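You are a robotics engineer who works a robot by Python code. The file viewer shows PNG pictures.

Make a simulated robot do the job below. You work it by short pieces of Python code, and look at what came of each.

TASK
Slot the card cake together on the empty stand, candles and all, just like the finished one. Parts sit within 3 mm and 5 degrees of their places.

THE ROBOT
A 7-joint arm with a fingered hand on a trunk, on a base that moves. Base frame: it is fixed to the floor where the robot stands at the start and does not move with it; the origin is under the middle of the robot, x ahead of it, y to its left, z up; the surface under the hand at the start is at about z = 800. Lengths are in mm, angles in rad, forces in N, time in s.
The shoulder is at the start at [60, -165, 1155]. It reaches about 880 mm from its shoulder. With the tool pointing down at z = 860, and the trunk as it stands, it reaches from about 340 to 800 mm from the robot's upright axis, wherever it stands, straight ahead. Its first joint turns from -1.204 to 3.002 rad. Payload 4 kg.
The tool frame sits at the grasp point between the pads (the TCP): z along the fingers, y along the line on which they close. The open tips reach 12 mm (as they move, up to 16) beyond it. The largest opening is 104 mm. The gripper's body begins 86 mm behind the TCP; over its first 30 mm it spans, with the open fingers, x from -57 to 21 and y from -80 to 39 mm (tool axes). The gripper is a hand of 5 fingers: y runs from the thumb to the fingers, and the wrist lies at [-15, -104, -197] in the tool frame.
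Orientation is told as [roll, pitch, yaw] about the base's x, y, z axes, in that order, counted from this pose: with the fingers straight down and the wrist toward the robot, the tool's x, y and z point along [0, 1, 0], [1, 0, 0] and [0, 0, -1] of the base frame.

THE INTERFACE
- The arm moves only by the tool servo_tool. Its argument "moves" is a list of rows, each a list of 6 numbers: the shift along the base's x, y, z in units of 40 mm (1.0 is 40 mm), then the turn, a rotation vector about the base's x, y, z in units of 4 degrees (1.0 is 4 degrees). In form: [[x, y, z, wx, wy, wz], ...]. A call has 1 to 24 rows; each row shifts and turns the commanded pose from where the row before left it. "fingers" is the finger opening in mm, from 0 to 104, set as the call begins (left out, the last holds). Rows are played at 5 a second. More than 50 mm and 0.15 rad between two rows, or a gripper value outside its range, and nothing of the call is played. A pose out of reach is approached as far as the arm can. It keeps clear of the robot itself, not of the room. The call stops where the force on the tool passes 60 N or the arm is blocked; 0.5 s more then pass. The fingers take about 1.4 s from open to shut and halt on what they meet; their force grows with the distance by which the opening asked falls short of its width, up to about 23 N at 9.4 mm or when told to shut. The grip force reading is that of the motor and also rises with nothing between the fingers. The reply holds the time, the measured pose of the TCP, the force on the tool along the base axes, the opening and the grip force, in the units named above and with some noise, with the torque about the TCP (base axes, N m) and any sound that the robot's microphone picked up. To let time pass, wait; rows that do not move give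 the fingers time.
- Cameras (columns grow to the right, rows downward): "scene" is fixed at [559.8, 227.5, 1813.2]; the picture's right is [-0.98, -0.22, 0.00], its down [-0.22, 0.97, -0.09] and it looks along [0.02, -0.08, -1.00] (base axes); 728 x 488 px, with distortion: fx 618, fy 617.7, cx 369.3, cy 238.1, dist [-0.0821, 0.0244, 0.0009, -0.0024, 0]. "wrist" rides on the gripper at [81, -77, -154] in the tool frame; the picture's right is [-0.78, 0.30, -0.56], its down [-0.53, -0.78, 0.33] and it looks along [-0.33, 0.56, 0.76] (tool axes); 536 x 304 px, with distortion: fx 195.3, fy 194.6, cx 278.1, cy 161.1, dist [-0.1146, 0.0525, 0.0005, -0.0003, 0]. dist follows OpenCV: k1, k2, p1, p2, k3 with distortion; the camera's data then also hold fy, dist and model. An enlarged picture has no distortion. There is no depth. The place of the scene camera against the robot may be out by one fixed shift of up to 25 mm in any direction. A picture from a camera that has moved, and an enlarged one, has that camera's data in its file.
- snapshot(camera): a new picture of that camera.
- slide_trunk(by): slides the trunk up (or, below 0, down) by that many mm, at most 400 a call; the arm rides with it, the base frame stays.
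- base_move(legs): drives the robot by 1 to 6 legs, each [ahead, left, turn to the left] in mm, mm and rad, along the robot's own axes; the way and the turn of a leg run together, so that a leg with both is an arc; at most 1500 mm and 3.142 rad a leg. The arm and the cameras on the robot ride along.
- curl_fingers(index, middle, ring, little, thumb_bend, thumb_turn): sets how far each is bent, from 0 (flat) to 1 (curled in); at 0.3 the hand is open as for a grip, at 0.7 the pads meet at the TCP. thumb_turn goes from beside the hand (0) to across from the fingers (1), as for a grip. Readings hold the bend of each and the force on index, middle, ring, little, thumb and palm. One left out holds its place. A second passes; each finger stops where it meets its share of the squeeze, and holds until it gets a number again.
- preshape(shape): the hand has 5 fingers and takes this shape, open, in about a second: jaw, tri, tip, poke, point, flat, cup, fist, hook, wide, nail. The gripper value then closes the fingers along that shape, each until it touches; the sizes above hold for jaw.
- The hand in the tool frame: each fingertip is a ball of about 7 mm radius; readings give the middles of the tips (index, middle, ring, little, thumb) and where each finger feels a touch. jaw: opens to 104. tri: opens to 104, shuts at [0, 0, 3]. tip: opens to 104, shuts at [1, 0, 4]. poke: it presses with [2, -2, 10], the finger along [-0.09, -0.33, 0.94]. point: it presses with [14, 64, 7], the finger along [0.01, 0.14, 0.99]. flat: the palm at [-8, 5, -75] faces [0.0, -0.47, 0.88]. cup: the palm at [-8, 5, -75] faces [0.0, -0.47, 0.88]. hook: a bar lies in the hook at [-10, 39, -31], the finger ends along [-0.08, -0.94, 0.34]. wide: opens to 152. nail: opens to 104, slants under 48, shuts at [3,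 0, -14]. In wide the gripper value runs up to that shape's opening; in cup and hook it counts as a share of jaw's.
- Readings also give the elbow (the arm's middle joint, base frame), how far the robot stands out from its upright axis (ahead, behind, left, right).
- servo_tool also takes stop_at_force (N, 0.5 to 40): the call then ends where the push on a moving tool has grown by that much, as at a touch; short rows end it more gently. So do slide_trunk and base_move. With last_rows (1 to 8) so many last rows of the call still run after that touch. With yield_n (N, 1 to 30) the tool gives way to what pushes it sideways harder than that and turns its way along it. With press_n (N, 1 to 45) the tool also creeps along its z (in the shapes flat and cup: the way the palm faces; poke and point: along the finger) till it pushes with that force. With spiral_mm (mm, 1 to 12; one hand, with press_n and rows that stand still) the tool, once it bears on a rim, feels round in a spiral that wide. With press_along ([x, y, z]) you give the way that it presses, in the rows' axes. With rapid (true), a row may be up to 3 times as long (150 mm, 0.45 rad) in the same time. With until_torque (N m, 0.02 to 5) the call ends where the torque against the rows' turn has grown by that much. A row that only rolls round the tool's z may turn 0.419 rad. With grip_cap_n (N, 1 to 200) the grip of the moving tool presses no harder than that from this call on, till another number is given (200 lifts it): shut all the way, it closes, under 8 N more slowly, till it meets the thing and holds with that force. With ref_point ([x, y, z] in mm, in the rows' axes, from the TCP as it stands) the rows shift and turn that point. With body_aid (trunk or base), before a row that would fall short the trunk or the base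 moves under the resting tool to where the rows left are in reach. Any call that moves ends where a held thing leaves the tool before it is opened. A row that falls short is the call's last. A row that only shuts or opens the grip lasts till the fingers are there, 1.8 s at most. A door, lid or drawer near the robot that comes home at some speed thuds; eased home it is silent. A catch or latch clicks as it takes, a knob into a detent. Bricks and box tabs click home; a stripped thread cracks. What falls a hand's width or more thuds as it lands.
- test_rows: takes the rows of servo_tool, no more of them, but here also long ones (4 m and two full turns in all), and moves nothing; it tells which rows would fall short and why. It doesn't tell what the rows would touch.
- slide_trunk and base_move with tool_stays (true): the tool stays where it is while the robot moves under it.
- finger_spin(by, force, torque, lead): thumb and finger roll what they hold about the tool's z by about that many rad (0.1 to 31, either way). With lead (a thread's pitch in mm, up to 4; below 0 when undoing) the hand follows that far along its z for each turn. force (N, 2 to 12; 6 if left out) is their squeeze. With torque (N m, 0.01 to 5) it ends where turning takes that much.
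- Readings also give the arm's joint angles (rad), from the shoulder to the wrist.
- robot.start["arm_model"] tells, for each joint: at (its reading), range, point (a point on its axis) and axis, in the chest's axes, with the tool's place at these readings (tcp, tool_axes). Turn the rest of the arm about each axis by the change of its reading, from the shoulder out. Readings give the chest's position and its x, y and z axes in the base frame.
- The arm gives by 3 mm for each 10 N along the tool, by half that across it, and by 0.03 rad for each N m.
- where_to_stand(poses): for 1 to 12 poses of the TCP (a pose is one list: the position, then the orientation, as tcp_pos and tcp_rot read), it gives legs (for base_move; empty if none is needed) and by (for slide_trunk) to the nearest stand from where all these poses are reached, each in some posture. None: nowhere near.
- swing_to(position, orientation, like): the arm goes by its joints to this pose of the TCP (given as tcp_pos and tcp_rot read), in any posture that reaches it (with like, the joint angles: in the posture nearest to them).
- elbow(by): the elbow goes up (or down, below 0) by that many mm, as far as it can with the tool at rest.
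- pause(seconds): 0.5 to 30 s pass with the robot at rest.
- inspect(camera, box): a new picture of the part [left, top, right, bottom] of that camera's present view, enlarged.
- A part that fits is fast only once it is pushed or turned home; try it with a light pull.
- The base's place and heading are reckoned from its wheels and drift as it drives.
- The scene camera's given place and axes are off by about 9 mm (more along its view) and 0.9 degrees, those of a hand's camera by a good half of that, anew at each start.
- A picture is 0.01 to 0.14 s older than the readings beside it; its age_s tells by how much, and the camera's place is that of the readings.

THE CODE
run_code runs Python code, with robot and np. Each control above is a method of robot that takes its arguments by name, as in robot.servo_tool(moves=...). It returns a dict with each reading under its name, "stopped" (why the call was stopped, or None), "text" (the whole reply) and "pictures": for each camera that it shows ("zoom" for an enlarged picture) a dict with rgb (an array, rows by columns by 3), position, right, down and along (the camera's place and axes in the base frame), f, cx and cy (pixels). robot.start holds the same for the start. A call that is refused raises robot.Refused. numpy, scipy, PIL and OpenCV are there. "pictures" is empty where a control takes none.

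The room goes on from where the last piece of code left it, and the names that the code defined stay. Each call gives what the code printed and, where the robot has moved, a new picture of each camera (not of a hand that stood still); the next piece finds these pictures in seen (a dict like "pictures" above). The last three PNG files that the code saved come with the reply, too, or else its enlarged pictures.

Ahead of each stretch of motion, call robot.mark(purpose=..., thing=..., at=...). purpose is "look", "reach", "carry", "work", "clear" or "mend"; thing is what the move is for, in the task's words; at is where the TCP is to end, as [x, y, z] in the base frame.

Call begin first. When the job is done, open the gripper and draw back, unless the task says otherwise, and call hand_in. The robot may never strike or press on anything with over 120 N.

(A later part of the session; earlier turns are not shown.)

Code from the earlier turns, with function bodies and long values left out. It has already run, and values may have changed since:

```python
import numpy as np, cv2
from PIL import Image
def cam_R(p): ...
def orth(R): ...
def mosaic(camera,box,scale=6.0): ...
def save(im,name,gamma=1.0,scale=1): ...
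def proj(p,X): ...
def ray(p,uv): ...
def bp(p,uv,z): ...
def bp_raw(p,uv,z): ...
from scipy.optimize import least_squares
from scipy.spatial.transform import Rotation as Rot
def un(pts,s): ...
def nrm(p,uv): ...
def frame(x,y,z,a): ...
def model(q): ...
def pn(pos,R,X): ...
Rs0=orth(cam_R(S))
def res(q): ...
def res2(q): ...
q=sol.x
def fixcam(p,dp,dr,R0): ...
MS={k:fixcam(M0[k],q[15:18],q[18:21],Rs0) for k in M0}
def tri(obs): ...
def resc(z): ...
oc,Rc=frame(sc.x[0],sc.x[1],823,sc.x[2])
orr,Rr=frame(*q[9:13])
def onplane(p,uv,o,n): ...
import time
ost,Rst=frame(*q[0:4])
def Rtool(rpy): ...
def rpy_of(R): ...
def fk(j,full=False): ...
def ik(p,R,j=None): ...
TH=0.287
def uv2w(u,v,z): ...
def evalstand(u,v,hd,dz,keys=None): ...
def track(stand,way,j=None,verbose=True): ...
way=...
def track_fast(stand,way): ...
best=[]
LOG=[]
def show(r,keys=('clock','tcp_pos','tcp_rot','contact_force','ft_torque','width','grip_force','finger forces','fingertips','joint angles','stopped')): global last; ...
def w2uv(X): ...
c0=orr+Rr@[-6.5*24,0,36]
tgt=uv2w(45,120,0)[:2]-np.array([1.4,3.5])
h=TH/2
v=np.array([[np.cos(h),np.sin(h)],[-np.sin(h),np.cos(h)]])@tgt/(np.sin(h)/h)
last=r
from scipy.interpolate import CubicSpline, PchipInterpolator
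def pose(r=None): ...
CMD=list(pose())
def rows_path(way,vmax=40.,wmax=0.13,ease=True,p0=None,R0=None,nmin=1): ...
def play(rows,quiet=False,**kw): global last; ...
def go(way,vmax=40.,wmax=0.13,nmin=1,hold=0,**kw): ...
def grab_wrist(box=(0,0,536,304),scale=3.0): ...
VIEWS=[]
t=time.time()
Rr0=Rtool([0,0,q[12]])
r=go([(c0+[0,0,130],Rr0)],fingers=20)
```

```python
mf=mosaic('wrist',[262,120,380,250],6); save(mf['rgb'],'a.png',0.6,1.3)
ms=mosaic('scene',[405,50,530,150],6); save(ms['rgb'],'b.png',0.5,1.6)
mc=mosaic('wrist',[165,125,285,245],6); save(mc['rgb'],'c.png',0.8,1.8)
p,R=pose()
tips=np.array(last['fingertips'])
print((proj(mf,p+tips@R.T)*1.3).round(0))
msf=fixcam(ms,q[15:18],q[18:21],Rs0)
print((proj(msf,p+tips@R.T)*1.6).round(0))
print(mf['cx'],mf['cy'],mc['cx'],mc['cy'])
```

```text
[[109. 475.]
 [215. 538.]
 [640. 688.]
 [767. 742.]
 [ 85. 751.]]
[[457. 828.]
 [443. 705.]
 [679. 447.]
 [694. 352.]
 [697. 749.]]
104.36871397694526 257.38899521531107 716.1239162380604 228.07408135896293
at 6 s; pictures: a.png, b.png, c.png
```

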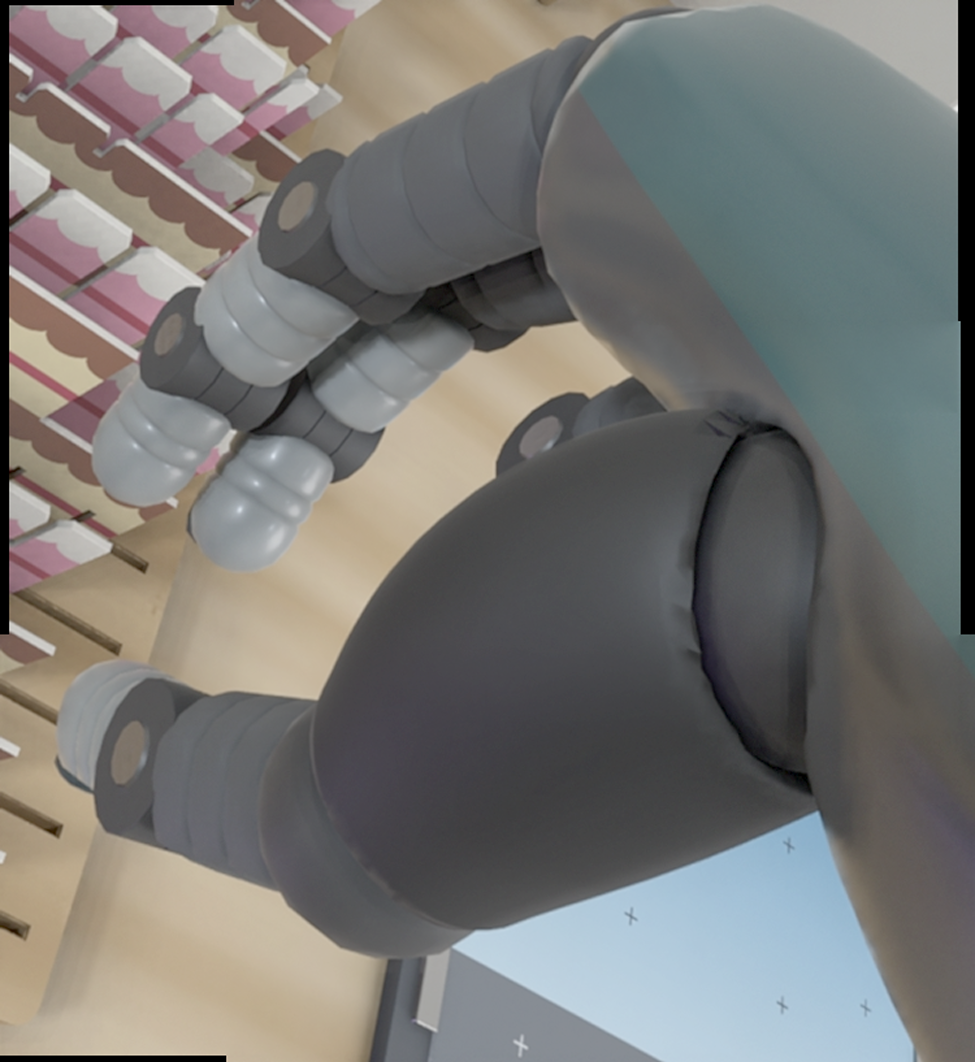

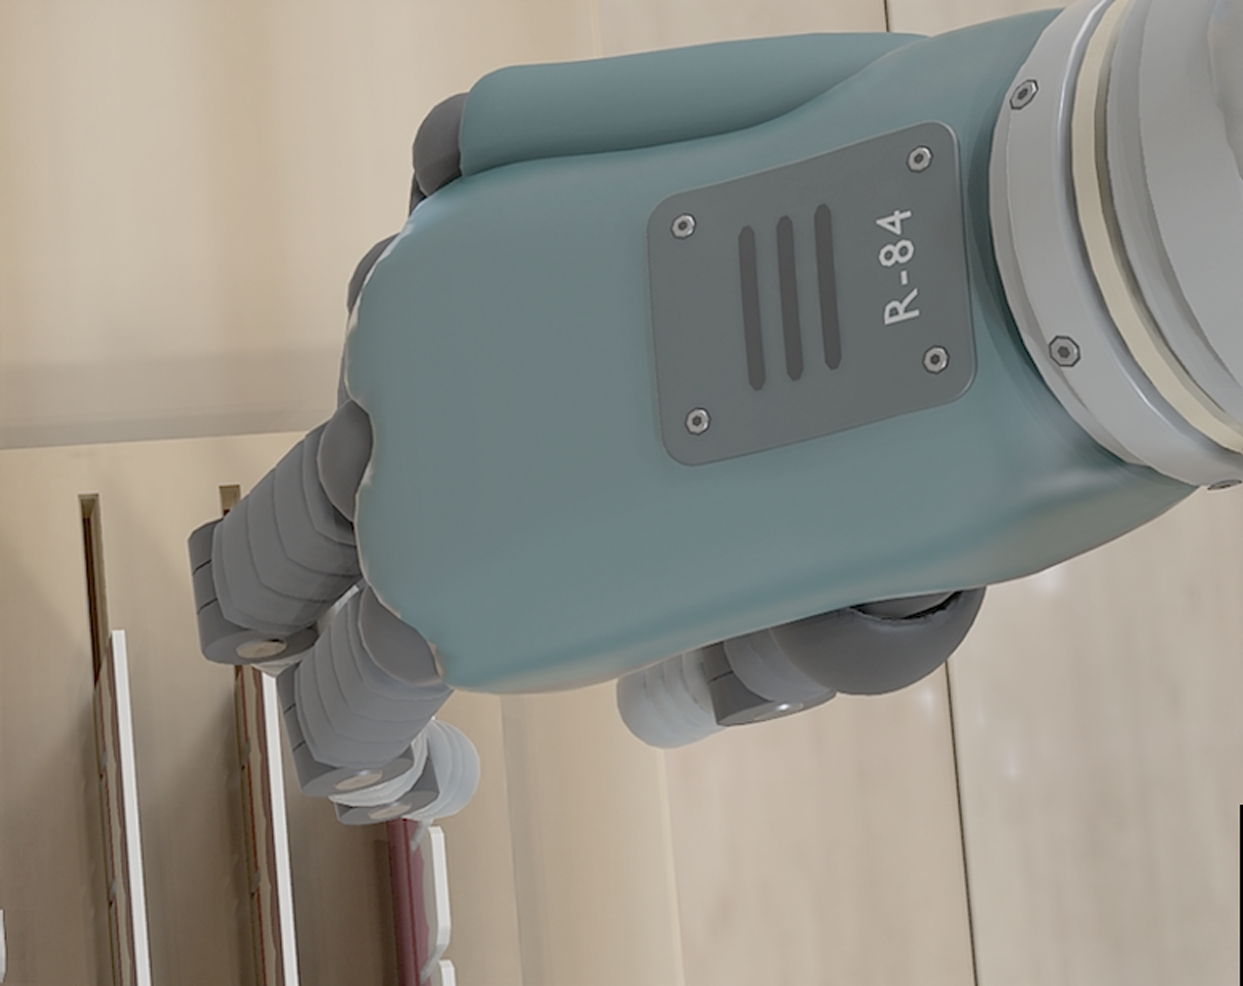

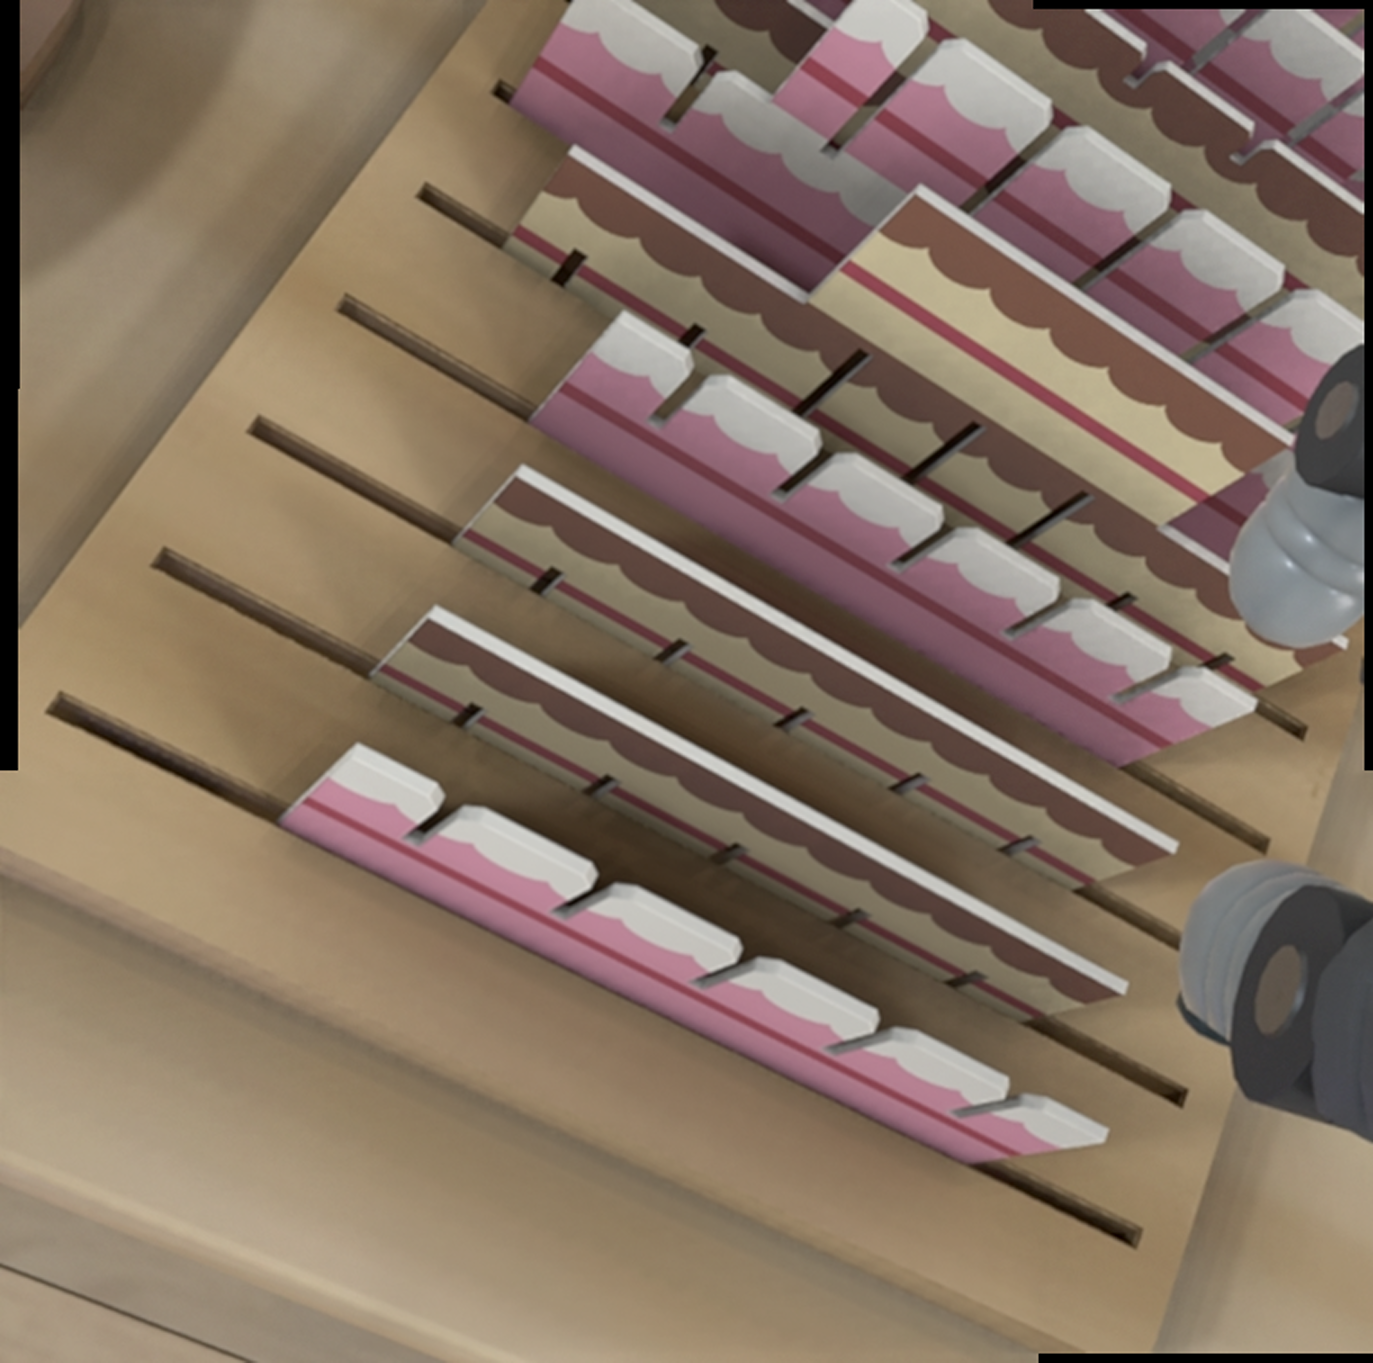

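```python
from scipy.ndimage import map_coordinates, gaussian_filter
def Rz(a): return Rot.from_euler('z',a).as_matrix()
G=dict(t=2.0,R1=88.,R2=56.,H1=44.,H2=84.,foot=10.,sw=1.2,ch=2.2,slot_hw=1.65,slot_ex=0.65,Rst=103.)
def card_dims(j):
    L1=np.sqrt(G['R1']**2-(22*j)**2); L2=np.sqrt(G['R2']**2-(22*j)**2) if abs(j)<3 else 0.
    return L1,L2
def outline(kind,j):
    """CCW polygon in (y,z); flag per edge = use for fitting"""
    if kind=='C':
        w,h,fl=G['cw'],G['chh'],G['cfl']; sw=G['sw']; d=G['cd']
        return np.array([(-w,0),(-sw,0),(-sw,d),(sw,d),(sw,0),(w,0),(w,h),(G['fw'],h),(0,h+fl),(-G['fw'],h),(-w,h)],float)
    L1,L2=card_dims(j); H1,H2,sw,ch=G['H1'],G['H2'],G['sw'],G['ch']
    ks=[22*k for k in range(-3,4) if abs(22*k)<L1-3]
    if kind=='P':
        pts=[(-L1,-G['foot']),(L1,-G['foot']),(L1,H1)]
        def slot(y,H): return [(y+sw+ch,H),(y+sw,H-ch),(y+sw,H/2),(y-sw,H/2),(y-sw,H-ch),(y-sw-ch,H)]
        for y in ks[::-1]:
            if y>L2: pts+=slot(y,H1)
        if L2:
            pts+=[(L2,H1),(L2,H2)]
            for y in ks[::-1]:
                if abs(y)<L2: pts+=slot(y,H2)
            pts+=[(-L2,H2),(-L2,H1)]
        for y in ks[::-1]:
            if y<=-L2: pts+=slot(y,H1)
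        pts+=[(-L1,H1)]
    else:
        pts=[(-L1,0)]
        for y in ks:
            H=H2 if abs(y)<L2 else H1
            pts+=[(y-sw-ch,0),(y-sw,ch),(y-sw,H/2),(y+sw,H/2),(y+sw,ch),(y+sw+ch,0)]
        pts+=[(L1,0),(L1,H1)]
        if L2:
            pts+=[(L2,H1),(L2,H2)]
            for y in {0:[33,-33],1:[11,-11],2:[]}[abs(j)]: pts+=[(y+sw+1.5,H2),(y+sw,H2-1.5),(y+sw,H2-6),(y-sw,H2-6),(y-sw,H2-1.5),(y-sw-1.5,H2)]
            pts+=[(-L2,H2),(-L2,H1)]
        pts+=[(-L1,H1)]
    return np.array(pts,float)
class Card:
    def __init__(s,kind,j,o,R,zmin=None): s.kind,s.j,s.o,s.R,s.zmin=kind,j,np.array(o,float),np.array(R,float),zmin
    def rects(s):
        if s.kind=='C': return [(G['cw'],0,G['chh']),(G['fw']*0.7,G['chh'],G['chh']+G['cfl'])]
        L1,L2=card_dims(s.j); r=[(L1,-G['foot'] if s.kind=='P' else 0,G['H1'])]
        if L2: r.append((L2,G['H1'],G['H2']))
        return r
    def hides(s,cam,X,margin=1.0,eps=1.5):
        c=(cam-s.o)@s.R; P=(X-s.o)@s.R; d=P-c; out=np.zeros(len(X),bool); dist=np.linalg.norm(d,axis=1)
        for (L,z0,z1) in s.rects():
            lo=np.array([-1-margin*0.5,-L-margin,z0-margin]); hi=np.array([1+margin*0.5,L+margin,z1+margin])
            with np.errstate(divide='ignore',invalid='ignore'):
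                t1=(lo-c)/d; t2=(hi-c)/d
            tn=np.minimum(t1,t2).max(1); tf=np.maximum(t1,t2).min(1)
            out|=(tn<tf)&(tn<1-eps/dist)&(tf>0)
        return out
    def samples(s,cam,step=2.0):
        """local points, tangents, 'toward brighter' vectors, sign-known flag"""
        c=(cam-s.o)@s.R; sx=1. if c[0]>0 else -1.; P=outline(s.kind,s.j); A=[]
        for a,b in zip(P,np.roll(P,-1,0)):
            e=b-a; Ln=np.linalg.norm(e)
            if Ln<5: continue
            e=e/Ln; n=np.array([e[1],-e[0]])
            inner=abs(e[1])>0.9 and s.kind!='C' and min(abs(abs(a[0])-x) for x in card_dims(s.j))>0.01
            if inner: continue
            for tt in np.linspace(1.2,Ln-1.2,max(2,int(Ln/step))):
                p=a+e*tt; vis=(c[1:]-p)@n>0
                T=[0,e[0],e[1]]
                if vis:
                    A.append([-sx,*p,*T,sx,0,0,1])
                    wpx=abs((c[1:]-p)@n)/np.linalg.norm(c-np.r_[0,p])
                    if wpx>0.3 and (s.kind!='P' or n[1]<0.5 and (p[1]%40<32 or p[1]<5)): A.append([sx,*p,*T,-sx,0,0,1])
                else: A.append([sx,*p,*T,0,-n[0],-n[1],1 if s.kind=='P' else 0])
        A=np.array(A)
        if s.zmin is not None: A=A[((A[:,:3]@s.R.T+s.o)[:,2]>s.zmin+1.5)]
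        return A
    def draw(s,im,p,col=(0,255,0),sc=1):
        c=(p['position']-s.o)@s.R; sx=1. if c[0]>0 else -1.; P=outline(s.kind,s.j)
        uv=(proj(p,np.c_[np.full(len(P),sx),P]@s.R.T+s.o)+0.5)*sc-0.5
        cv2.polylines(im,[(uv*16).astype(np.int32)],True,col,1,cv2.LINE_AA,4)
class Board:
    def __init__(s,kind,o,R): s.kind,s.o,s.R=kind,np.array(o,float),np.array(R,float); s.skip=[]
    def slots(s):
        if s.kind=='stand': return [(22*j,card_dims(j)[0]+G['slot_ex']) for j in range(-3,4)]
        if s.kind=='rack': return [((i-6.5)*24,91.1) for i in range(14)]
        return []
    def hides(s,cam,X,**k): return np.zeros(len(X),bool)
    def samples(s,cam,step=4.0):
        A=[]; hw=G['slot_hw']
        for k,(u,L) in enumerate(s.slots()):
            for y in np.linspace(-L+2,L-2,int(2*L/step)):
                for sg in (1,-1): A.append([u+sg*hw,y,0,0,1,0,sg,0,0,1])
            for sg in (1,-1):
                for dx in (-0.4,0,0.4): A.append([u+dx,sg*L,0,1,0,0,0,sg,0,2])
        return np.array(A,float)
def prep(p,sig=0.8):
    if 'g' not in p:
        im=p['rgb'].astype(np.float32); g=0.5*im[...,2]+0.35*im[...,1]+0.15*im[...,0]
        p['g']=gaussian_filter(np.sqrt(g+4)*12,sig)
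        p['valid']=cv2.erode((p['rgb'].sum(2)>0).astype(np.uint8),np.ones((9,9),np.uint8),borderValue=0)>0
    return p
def measure(p,ob,occ,W,thr=1.5,step=None):
    """returns local points, image normals, measured edge positions, strength"""
    prep(p); cam=p['position']; A=ob.samples(cam) if step is None else ob.samples(cam,step)
    if len(A)==0: return None
    X=A[:,:3]@ob.R.T+ob.o; uv=proj(p,X); h,w=p['g'].shape
    ok=(uv[:,0]>W+3)&(uv[:,0]<w-W-4)&(uv[:,1]>W+3)&(uv[:,1]<h-W-4)&((X-cam)@np.array(p['along'])>10)
    for o in occ:
        if o is not ob: ok&=~o.hides(cam,X)
    if isinstance(ob,Card): ok&=~ob.hides(cam,X,margin=-0.6,eps=3)
    A,X,uv=A[ok],X[ok],uv[ok]
    iu=uv.round().astype(int); ok=p['valid'][iu[:,1],iu[:,0]]
    if 'mask' in p: ok&=~p['mask'][iu[:,1],iu[:,0]]
    A,X,uv=A[ok],X[ok],uv[ok]
    if len(A)==0: return None
    T=proj(p,X+0.1*A[:,3:6]@ob.R.T)-uv; tl=np.linalg.norm(T,axis=1); T/=tl[:,None]; N=np.c_[-T[:,1],T[:,0]]
    B=proj(p,X+0.1*A[:,6:9]@ob.R.T)-uv; N*=np.where((B*N).sum(1)<0,-1,1)[:,None]
    ds=np.arange(-W-1,W+1.01,0.5); prof=0
    tw=np.where(A[:,9]==2,0.3,np.clip(tl*10*0.6,0.3,1.5))
    for k in (-1,0,1):
        pt=uv[:,None,:]+ds[None,:,None]*N[:,None,:]+k*(T*tw[:,None])[:,None,:]
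        prof=prof+map_coordinates(p['g'],[pt[...,1],pt[...,0]],order=1)/3
    g=prof[:,2:]-prof[:,:-2]; dd=ds[1:-1]
    g=np.where((A[:,9]==0)[:,None],np.abs(g),g)
    pk=(g[:,1:-1]>=g[:,:-2])&(g[:,1:-1]>g[:,2:])&(g[:,1:-1]>thr)
    sc=np.where(pk,np.sqrt(np.maximum(g[:,1:-1],0))*np.exp(-0.5*(dd[1:-1]/(W*0.7))**2),0); k=sc.argmax(1)+1; good=sc.max(1)>0
    i=np.arange(len(k)); a,b,c=g[i,k-1],g[i,k],g[i,k+1]
    off=dd[k]+0.5*0.5*(a-c)/np.minimum(a-2*b+c,-1e-6)
    wt=np.minimum(b/8,1.0)*np.where(A[:,9]==2,1.5,1)
    return dict(L=A[good,:3],N=N[good],uv=(uv+off[:,None]*N)[good],w=wt[good],off=off[good],n=len(A),flag=A[good,9])
def setcam(p,pos,R): p['position']=np.array(pos); p['right'],p['down'],p['along']=R
def fit_cam(p,obs,occ,Ws=(10,6,3,2),prior=(10,0.03),verbose=True):
    pos0=p['position'].copy(); R0=orth(cam_R(p)); x=np.zeros(6)
    for W in Ws:
        ms=[(o,measure(p,o,occ,W)) for o in obs]; ms=[(o,m) for o,m in ms if m]
        X=np.vstack([m['L']@o.R.T+o.o for o,m in ms]); N=np.vstack([m['N'] for o,m in ms]); U=np.vstack([m['uv'] for o,m in ms]); w=np.concatenate([m['w'] for o,m in ms])
        def f(x):
            setcam(p,pos0+x[:3],R0@Rot.from_rotvec(x[3:]).as_matrix().T)
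            return np.r_[((proj(p,X)-U)*N).sum(1)*w,x[:3]/prior[0],x[3:]/prior[1]]
        s=least_squares(f,x,loss='cauchy',f_scale=max(0.4,W/5),x_scale=[1,1,1,.004,.004,.004]); x=s.x; r=f(x)[:-6]/w
    if verbose: print('cam n',len(r),'of',sum(m['n'] for o,m in ms),'med',np.median(np.abs(r)).round(2),'d',x[:3].round(2),x[3:].round(4))
    return x
def fit_obj(ob,views,occ,Ws=(8,5,3,2),prior=((3,3,3),(0.05,0.05,0.05)),pivot=(0,0,0),verbose=True,name=''):
    o0,R0=ob.o.copy(),ob.R.copy(); x=np.zeros(6); pv=np.array(pivot,float)
    for W in Ws:
        ms=[(p,measure(p,ob,occ,W)) for p in views]; ms=[(p,m) for p,m in ms if m and len(m['w'])]
        def f(x):
            ob.R=R0@Rot.from_rotvec(x[3:]).as_matrix(); ob.o=o0+R0@(pv+x[:3])-ob.R@pv
            return np.concatenate([((proj(p,m['L']@ob.R.T+ob.o)-m['uv'])*m['N']).sum(1)*m['w'] for p,m in ms]+[x[:3]/prior[0],x[3:]/prior[1]])
        s=least_squares(f,x,loss='cauchy',f_scale=max(0.4,W/5),x_scale=[1,1,1,.02,.02,.02]); x=s.x; f(x)
    rs=[((proj(p,m['L']@ob.R.T+ob.o)-m['uv'])*m['N']).sum(1) for p,m in ms]
    if verbose: print(name,'inl',[f"{(np.abs(r)<0.8).sum()}/{m['n']}" for r,(p,m) in zip(rs,ms)],'d',x[:3].round(2),np.degrees(x[3:]).round(2))
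    return x
def overlay(p,obs,occ,name,sc=1.0,gamma=0.7,crop=None,W=3):
    im=(255*(p['rgb']/255.)**gamma).astype(np.uint8)
    if sc!=1: im=cv2.resize(im,None,fx=sc,fy=sc,interpolation=cv2.INTER_CUBIC)
    im=np.ascontiguousarray(im)
    for o in obs:
        m=measure(p,o,occ,W)
        if not m: continue
        uv=(proj(p,m['L']@o.R.T+o.o)+0.5)*sc-0.5
        for a,e in zip(uv,m['off']): cv2.circle(im,tuple((a*16).astype(int)),12,(0,255,0) if abs(e)<0.8 else (255,0,0),-1,cv2.LINE_AA,4)
    if crop is not None: im=im[crop[1]:crop[3],crop[0]:crop[2]]
    Image.fromarray(im).save(name)
def rectify(p,o,ex,ey,xr,yr,res=6):
    xs=np.arange(xr[0],xr[1],1/res); ys=np.arange(yr[1],yr[0],-1/res)
    X=o+xs[None,:,None]*ex+ys[:,None,None]*ey; uv=proj(p,X).astype(np.float32)
    return cv2.remap(p['rgb'],uv[...,0],uv[...,1],cv2.INTER_CUBIC)
STAND=Board('stand',ost,Rst); RACK=Board('rack',orr,Rr)
ids={0:('P',3),1:('B',3),2:('B',3),3:('P',3),4:('B',2),5:('P',0),6:('B',1),7:('P',2),8:('P',1),9:('B',0),10:('P',2),11:('B',2),12:('P',1),13:('B',1)}
CARDS={}
for i,(k,j) in ids.items():
    lean=0 if i<4 else (-0.036 if k=='P' else 0.033); R=Rr@Rot.from_rotvec([0,lean,0]).as_matrix()
    CARDS[i]=Card(k,j,orr+Rr@[(i-6.5)*24,-5.2 if i==10 else 0,-5]+R@[0,0,5 if k=='P' else -5],R,zmin=orr[2])
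FIN=[Card('P',j,oc+Rc@[22*j,0,0],Rc,zmin=823) for j in range(-3,4)]+[Card('B',j,oc+Rc@[0,22*j,0],Rc@Rz(-np.pi/2),zmin=823) for j in range(-3,4)]
occ=list(CARDS.values())+FIN
MS['rack2']=fixcam(mosaic('scene',[230,85,475,235]),q[15:18],q[18:21],Rs0)
V=[dict(v) for v in VIEWS]
for v in V:
    fit_cam(v,[STAND,RACK],occ,Ws=(14,10,6,3,2))
overlay(V[1],[STAND,RACK]+list(CARDS.values()),occ,'a.png',1.5,crop=(0,100,1600,1250))
```

```text
cam n 726 of 1024 med 0.22 d [ 0.93 -0.7   3.23] [-0.007 -0.003 -0.005]
cam n 724 of 884 med 0.17 d [-1.36 -5.06  1.36] [ 0.001 -0.007 -0.005]
at 6 s; pictures: a.png
```

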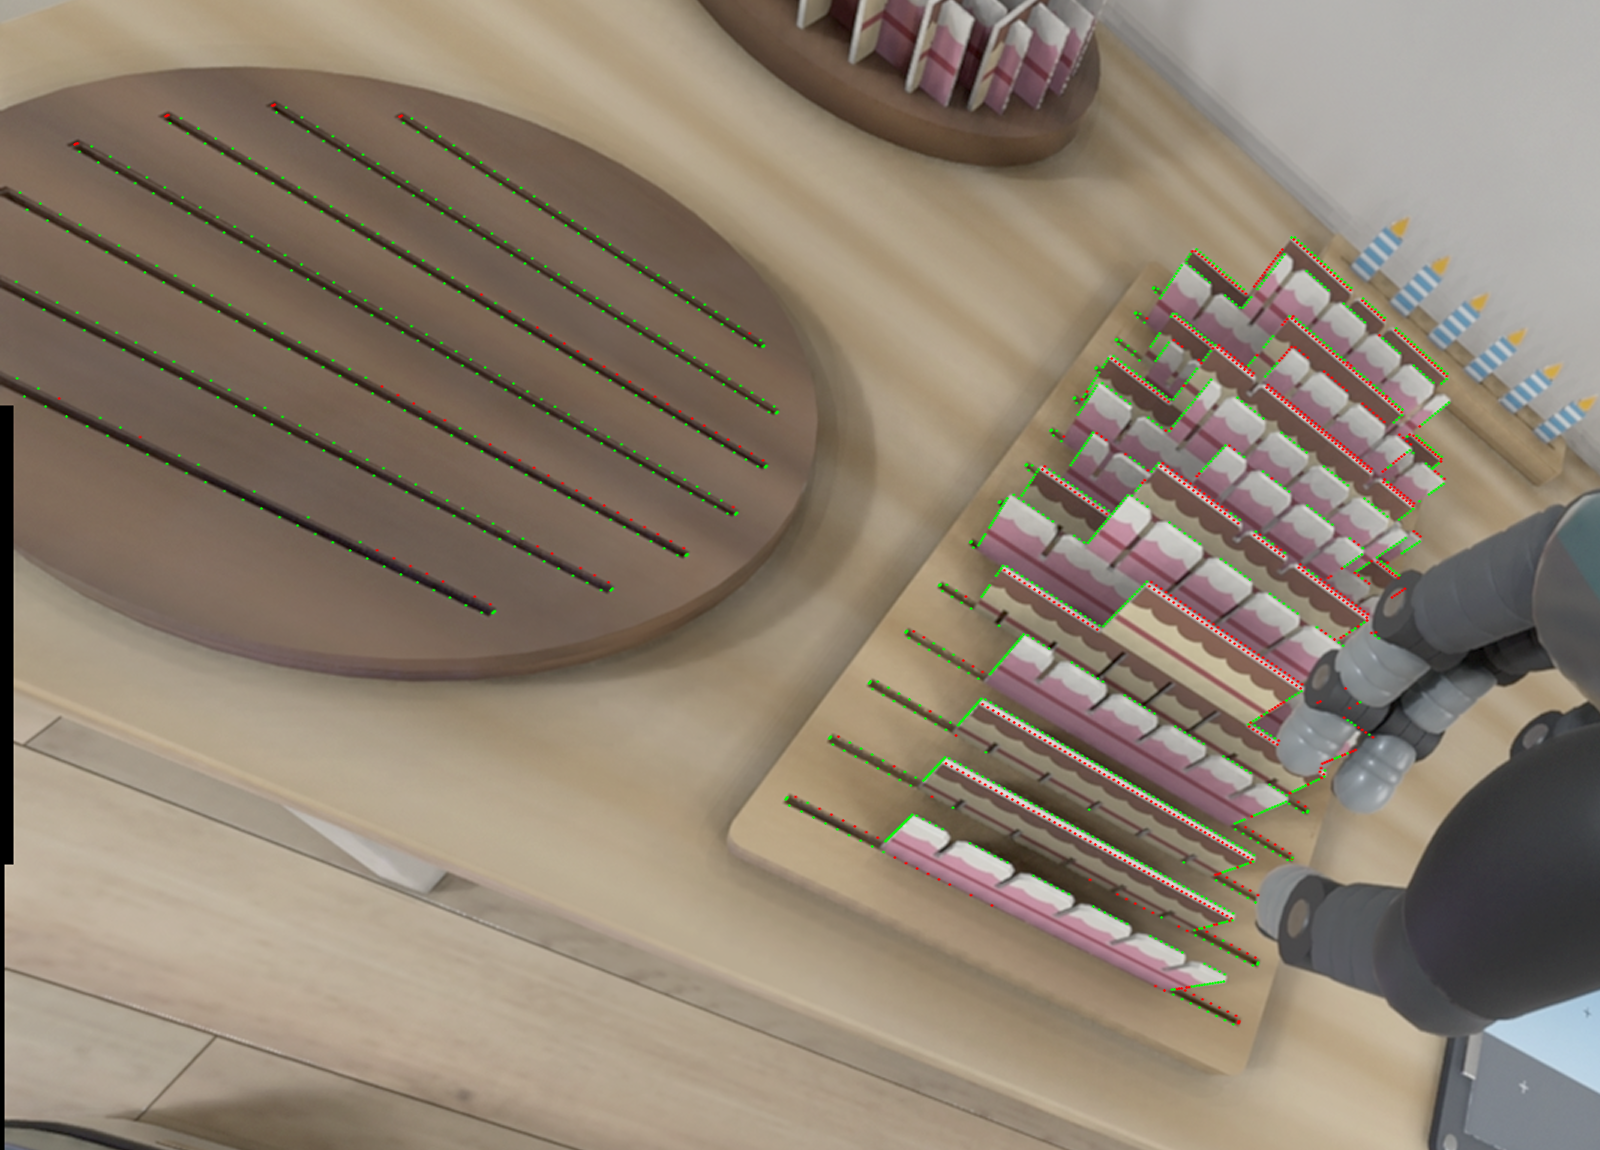

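```python
def samecam(m,v): 
    m=dict(m); m.pop('g',None); setcam(m,v['position'],cam_R(v)); return m
mc2=samecam(mc,V[1])
for i in (0,1,2,3,4,5): fit_obj(CARDS[i],[mc2,MS['rack2']],occ,name=str(i),prior=((0.3,3,0.3),(0.003,0.05,0.003)))
a=rectify(mc2,CARDS[3].o-CARDS[3].R[:,0],-CARDS[3].R[:,1],CARDS[3].R[:,2],(-70,70),(-5,50),10)
b=rectify(mc2,CARDS[4].o-CARDS[4].R[:,0],-CARDS[4].R[:,1],CARDS[4].R[:,2],(-80,60),(0,90),10)
save(np.vstack([a,b]),'a.png',0.8)
a=rectify(MS['stand'],STAND.o,STAND.R[:,0],STAND.R[:,1],(-30,30),(75,95),24)
b=rectify(MS['stand'],STAND.o,STAND.R[:,0],STAND.R[:,1],(-30,30),(-95,-75),24)
c=rectify(MS['cake'],oc+[0,0,44],Rc[:,0],Rc[:,1],(-80,-20),(-60,-35),24)
save(np.vstack([a,b,c]),'b.png',0.5)
```

```text
0 inl ['76/79', '47/79'] d [-0.15 -0.34 -1.51] [ 0.11  0.37 -0.05]
1 inl ['121/147', '126/146'] d [ 0.04 -0.16 -1.83] [0.31 0.21 0.06]
2 inl ['138/147', '138/145'] d [ 0.19 -0.25 -1.61] [0.03 0.03 0.07]
3 inl ['69/80', '74/80'] d [ 0.09 -0.39 -1.12] [-0.02  0.11  0.04]
4 inl ['177/218', '197/213'] d [ 0.46 -0.36 -1.33] [ 0.03 -0.33  0.02]
5 inl ['59/75', '112/139'] d [-0.02 -0.33 -1.13] [-0.    0.18  0.01]
at 6 s; pictures: a.png, b.png
```

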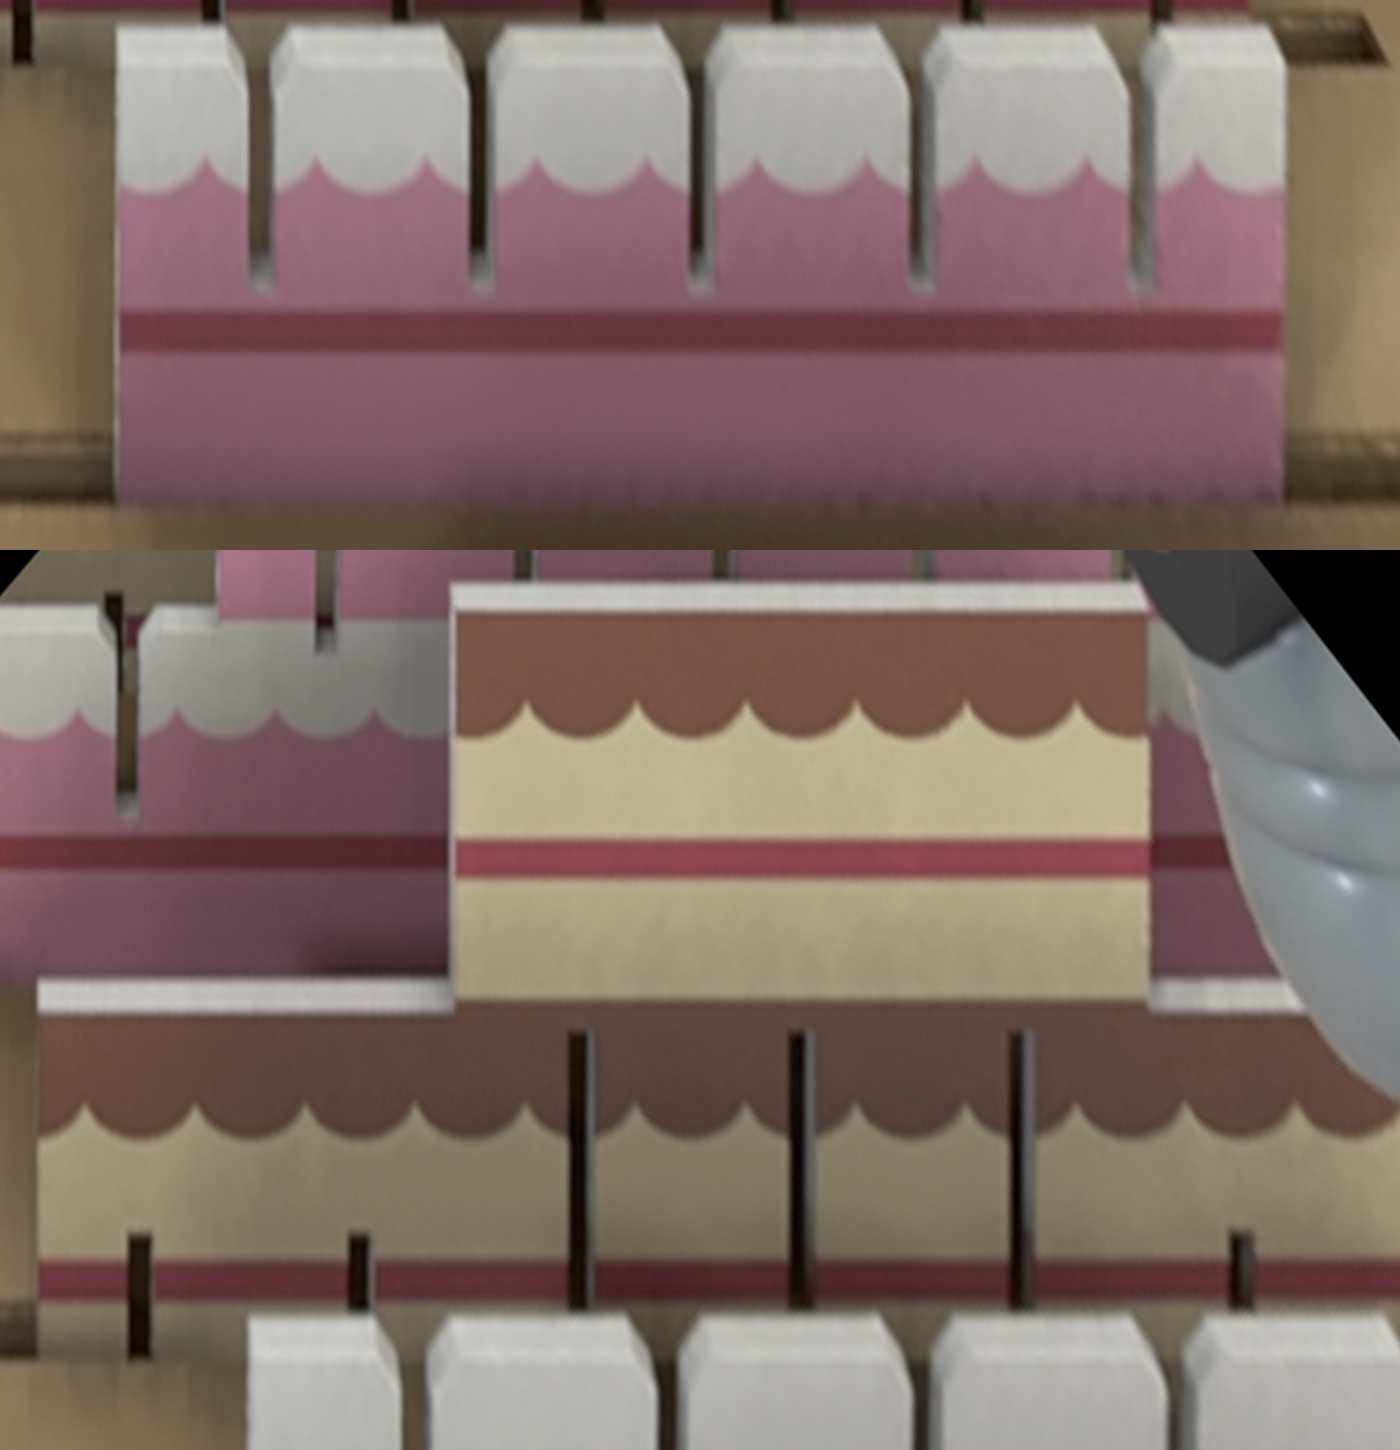

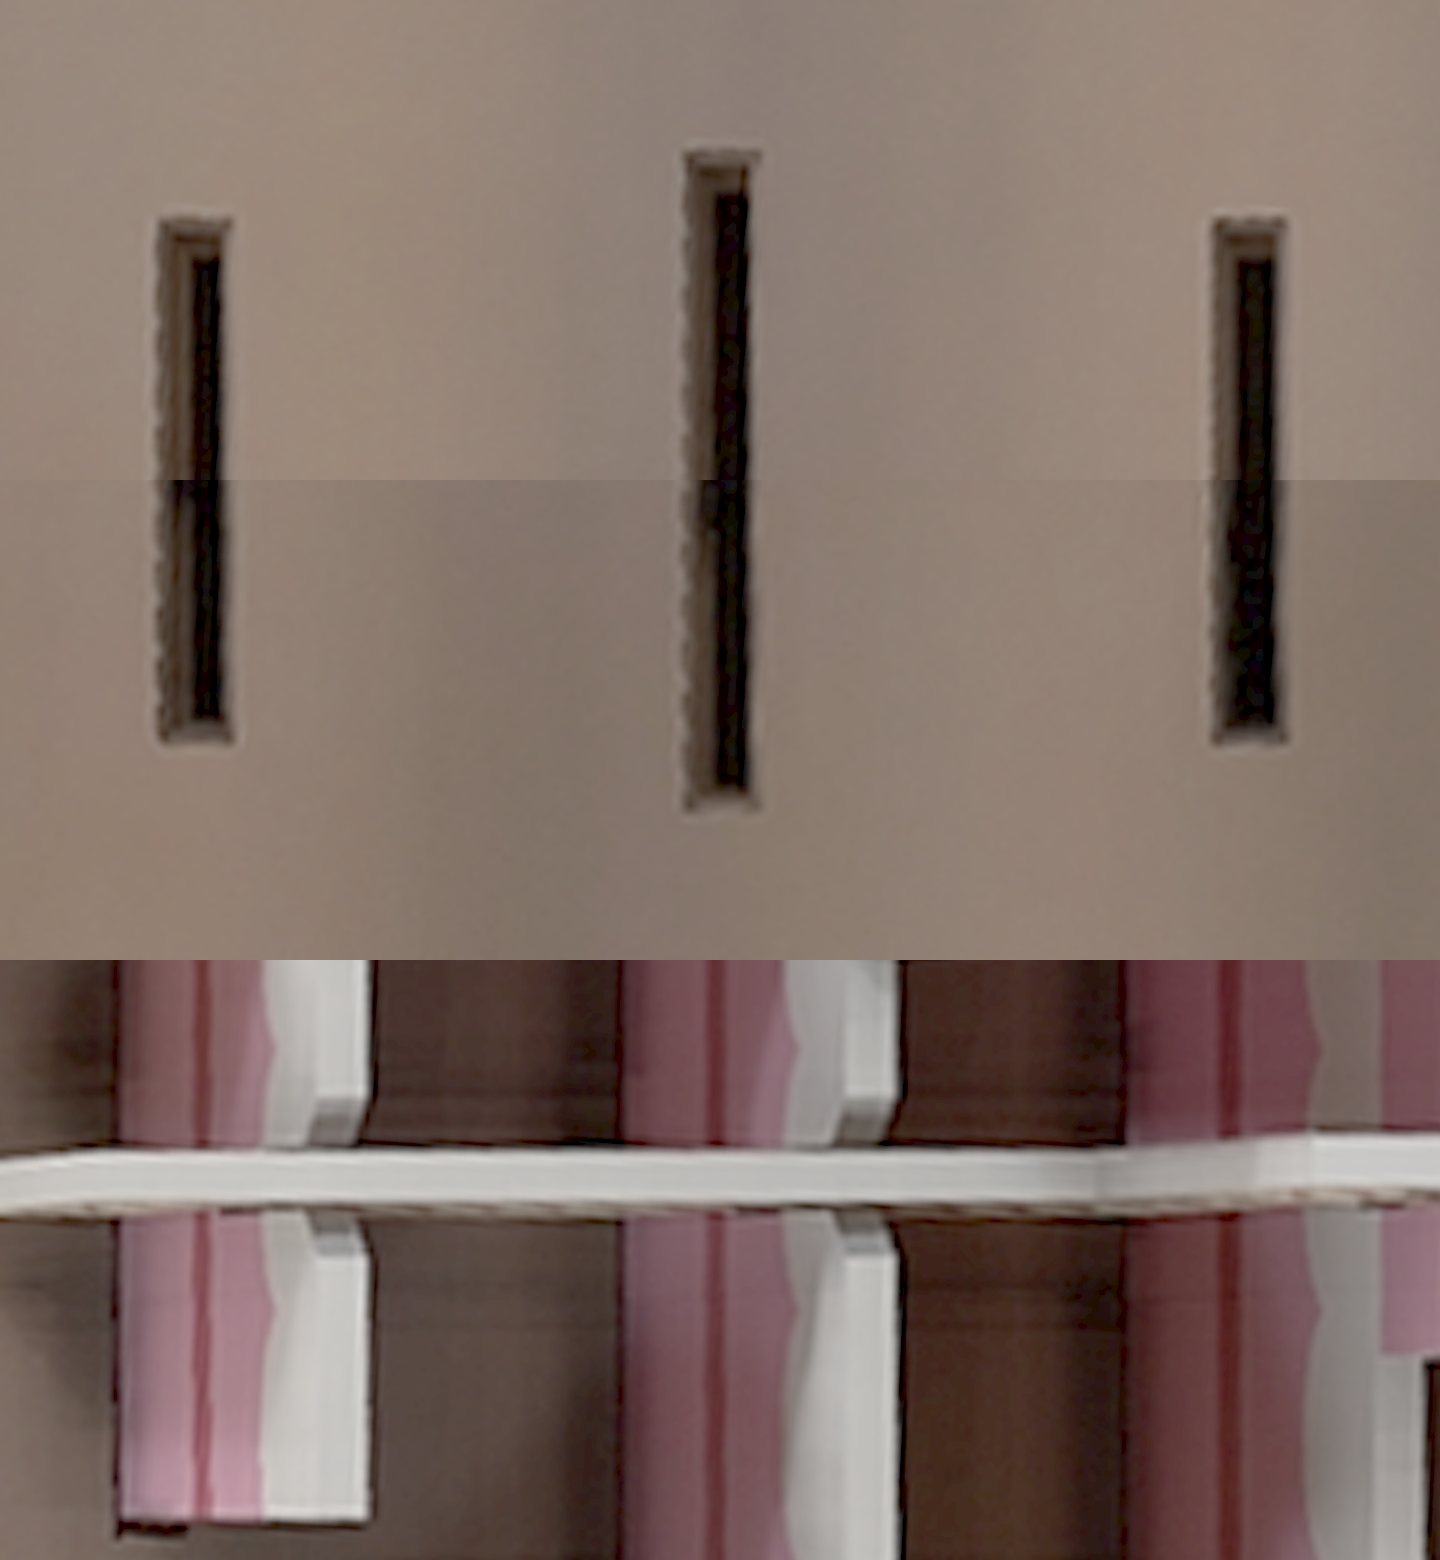

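```python
r=go([(c0+[0,0,36],Rr0)],vmax=35)
v=grab_wrist((0,0,400,304),3); VIEWS.append(v); V.append(dict(v))
setcam(V[-1],v['position']+[-1.4,-5,1.4],orth(cam_R(v))@Rot.from_rotvec([0.001,-0.007,-0.005]).as_matrix().T)
fit_cam(V[-1],[STAND,RACK],occ,Ws=(14,10,6,3,2))
mf=samecam(mosaic('wrist',[200,130,345,260],6),V[-1])
ms=fixcam(mosaic('scene',[410,80,500,150],6),q[15:18],q[18:21],Rs0)
save(mf['rgb'],'a.png',0.6,1.5); save(ms['rgb'],'b.png',0.5,1.5)
p,R=pose(); tips=np.array(last['fingertips']); print(tips)
print((proj(mf,p+tips@R.T)*1.5).round(0)); print((proj(ms,p+tips@R.T)*1.5).round(0))
```

```text
t7.6 tcp [485.1, -5.2, 893.3] [0.0, -0.003, 0.284] lag [-1.8  1.5  0.4] [ 0.001 -0.003 -0.003] F [-1.0, -0.2, -0.3] T [0.01, 0.0, 0.01] w 19.1 ff [0.0, 0.0, 0.0, 0.0, 0.0, 0.0] stop None
    ["joints allow a turn about the tool's z of: [5.411, -0.524]"]
cam n 590 of 702 med 0.18 d [0.77 0.49 0.13] [-0.003  0.001 -0.001]
[[  9.   16.6   4.5]
 [ -8.6  17.2   4.3]
 [-25.1  -6.6 -55.5]
 [-35.5  -8.2 -62.2]
 [  0.2 -17.7   2.9]]
[[ 668.  416.]
 [ 790.  488.]
 [1262.  641.]
 [1404.  700.]
 [ 639.  727.]]
[[305. 645.]
 [294. 542.]
 [486. 337.]
 [498. 259.]
 [507. 579.]]
at 8 s; pictures: scene, wrist, a.png, b.png
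```

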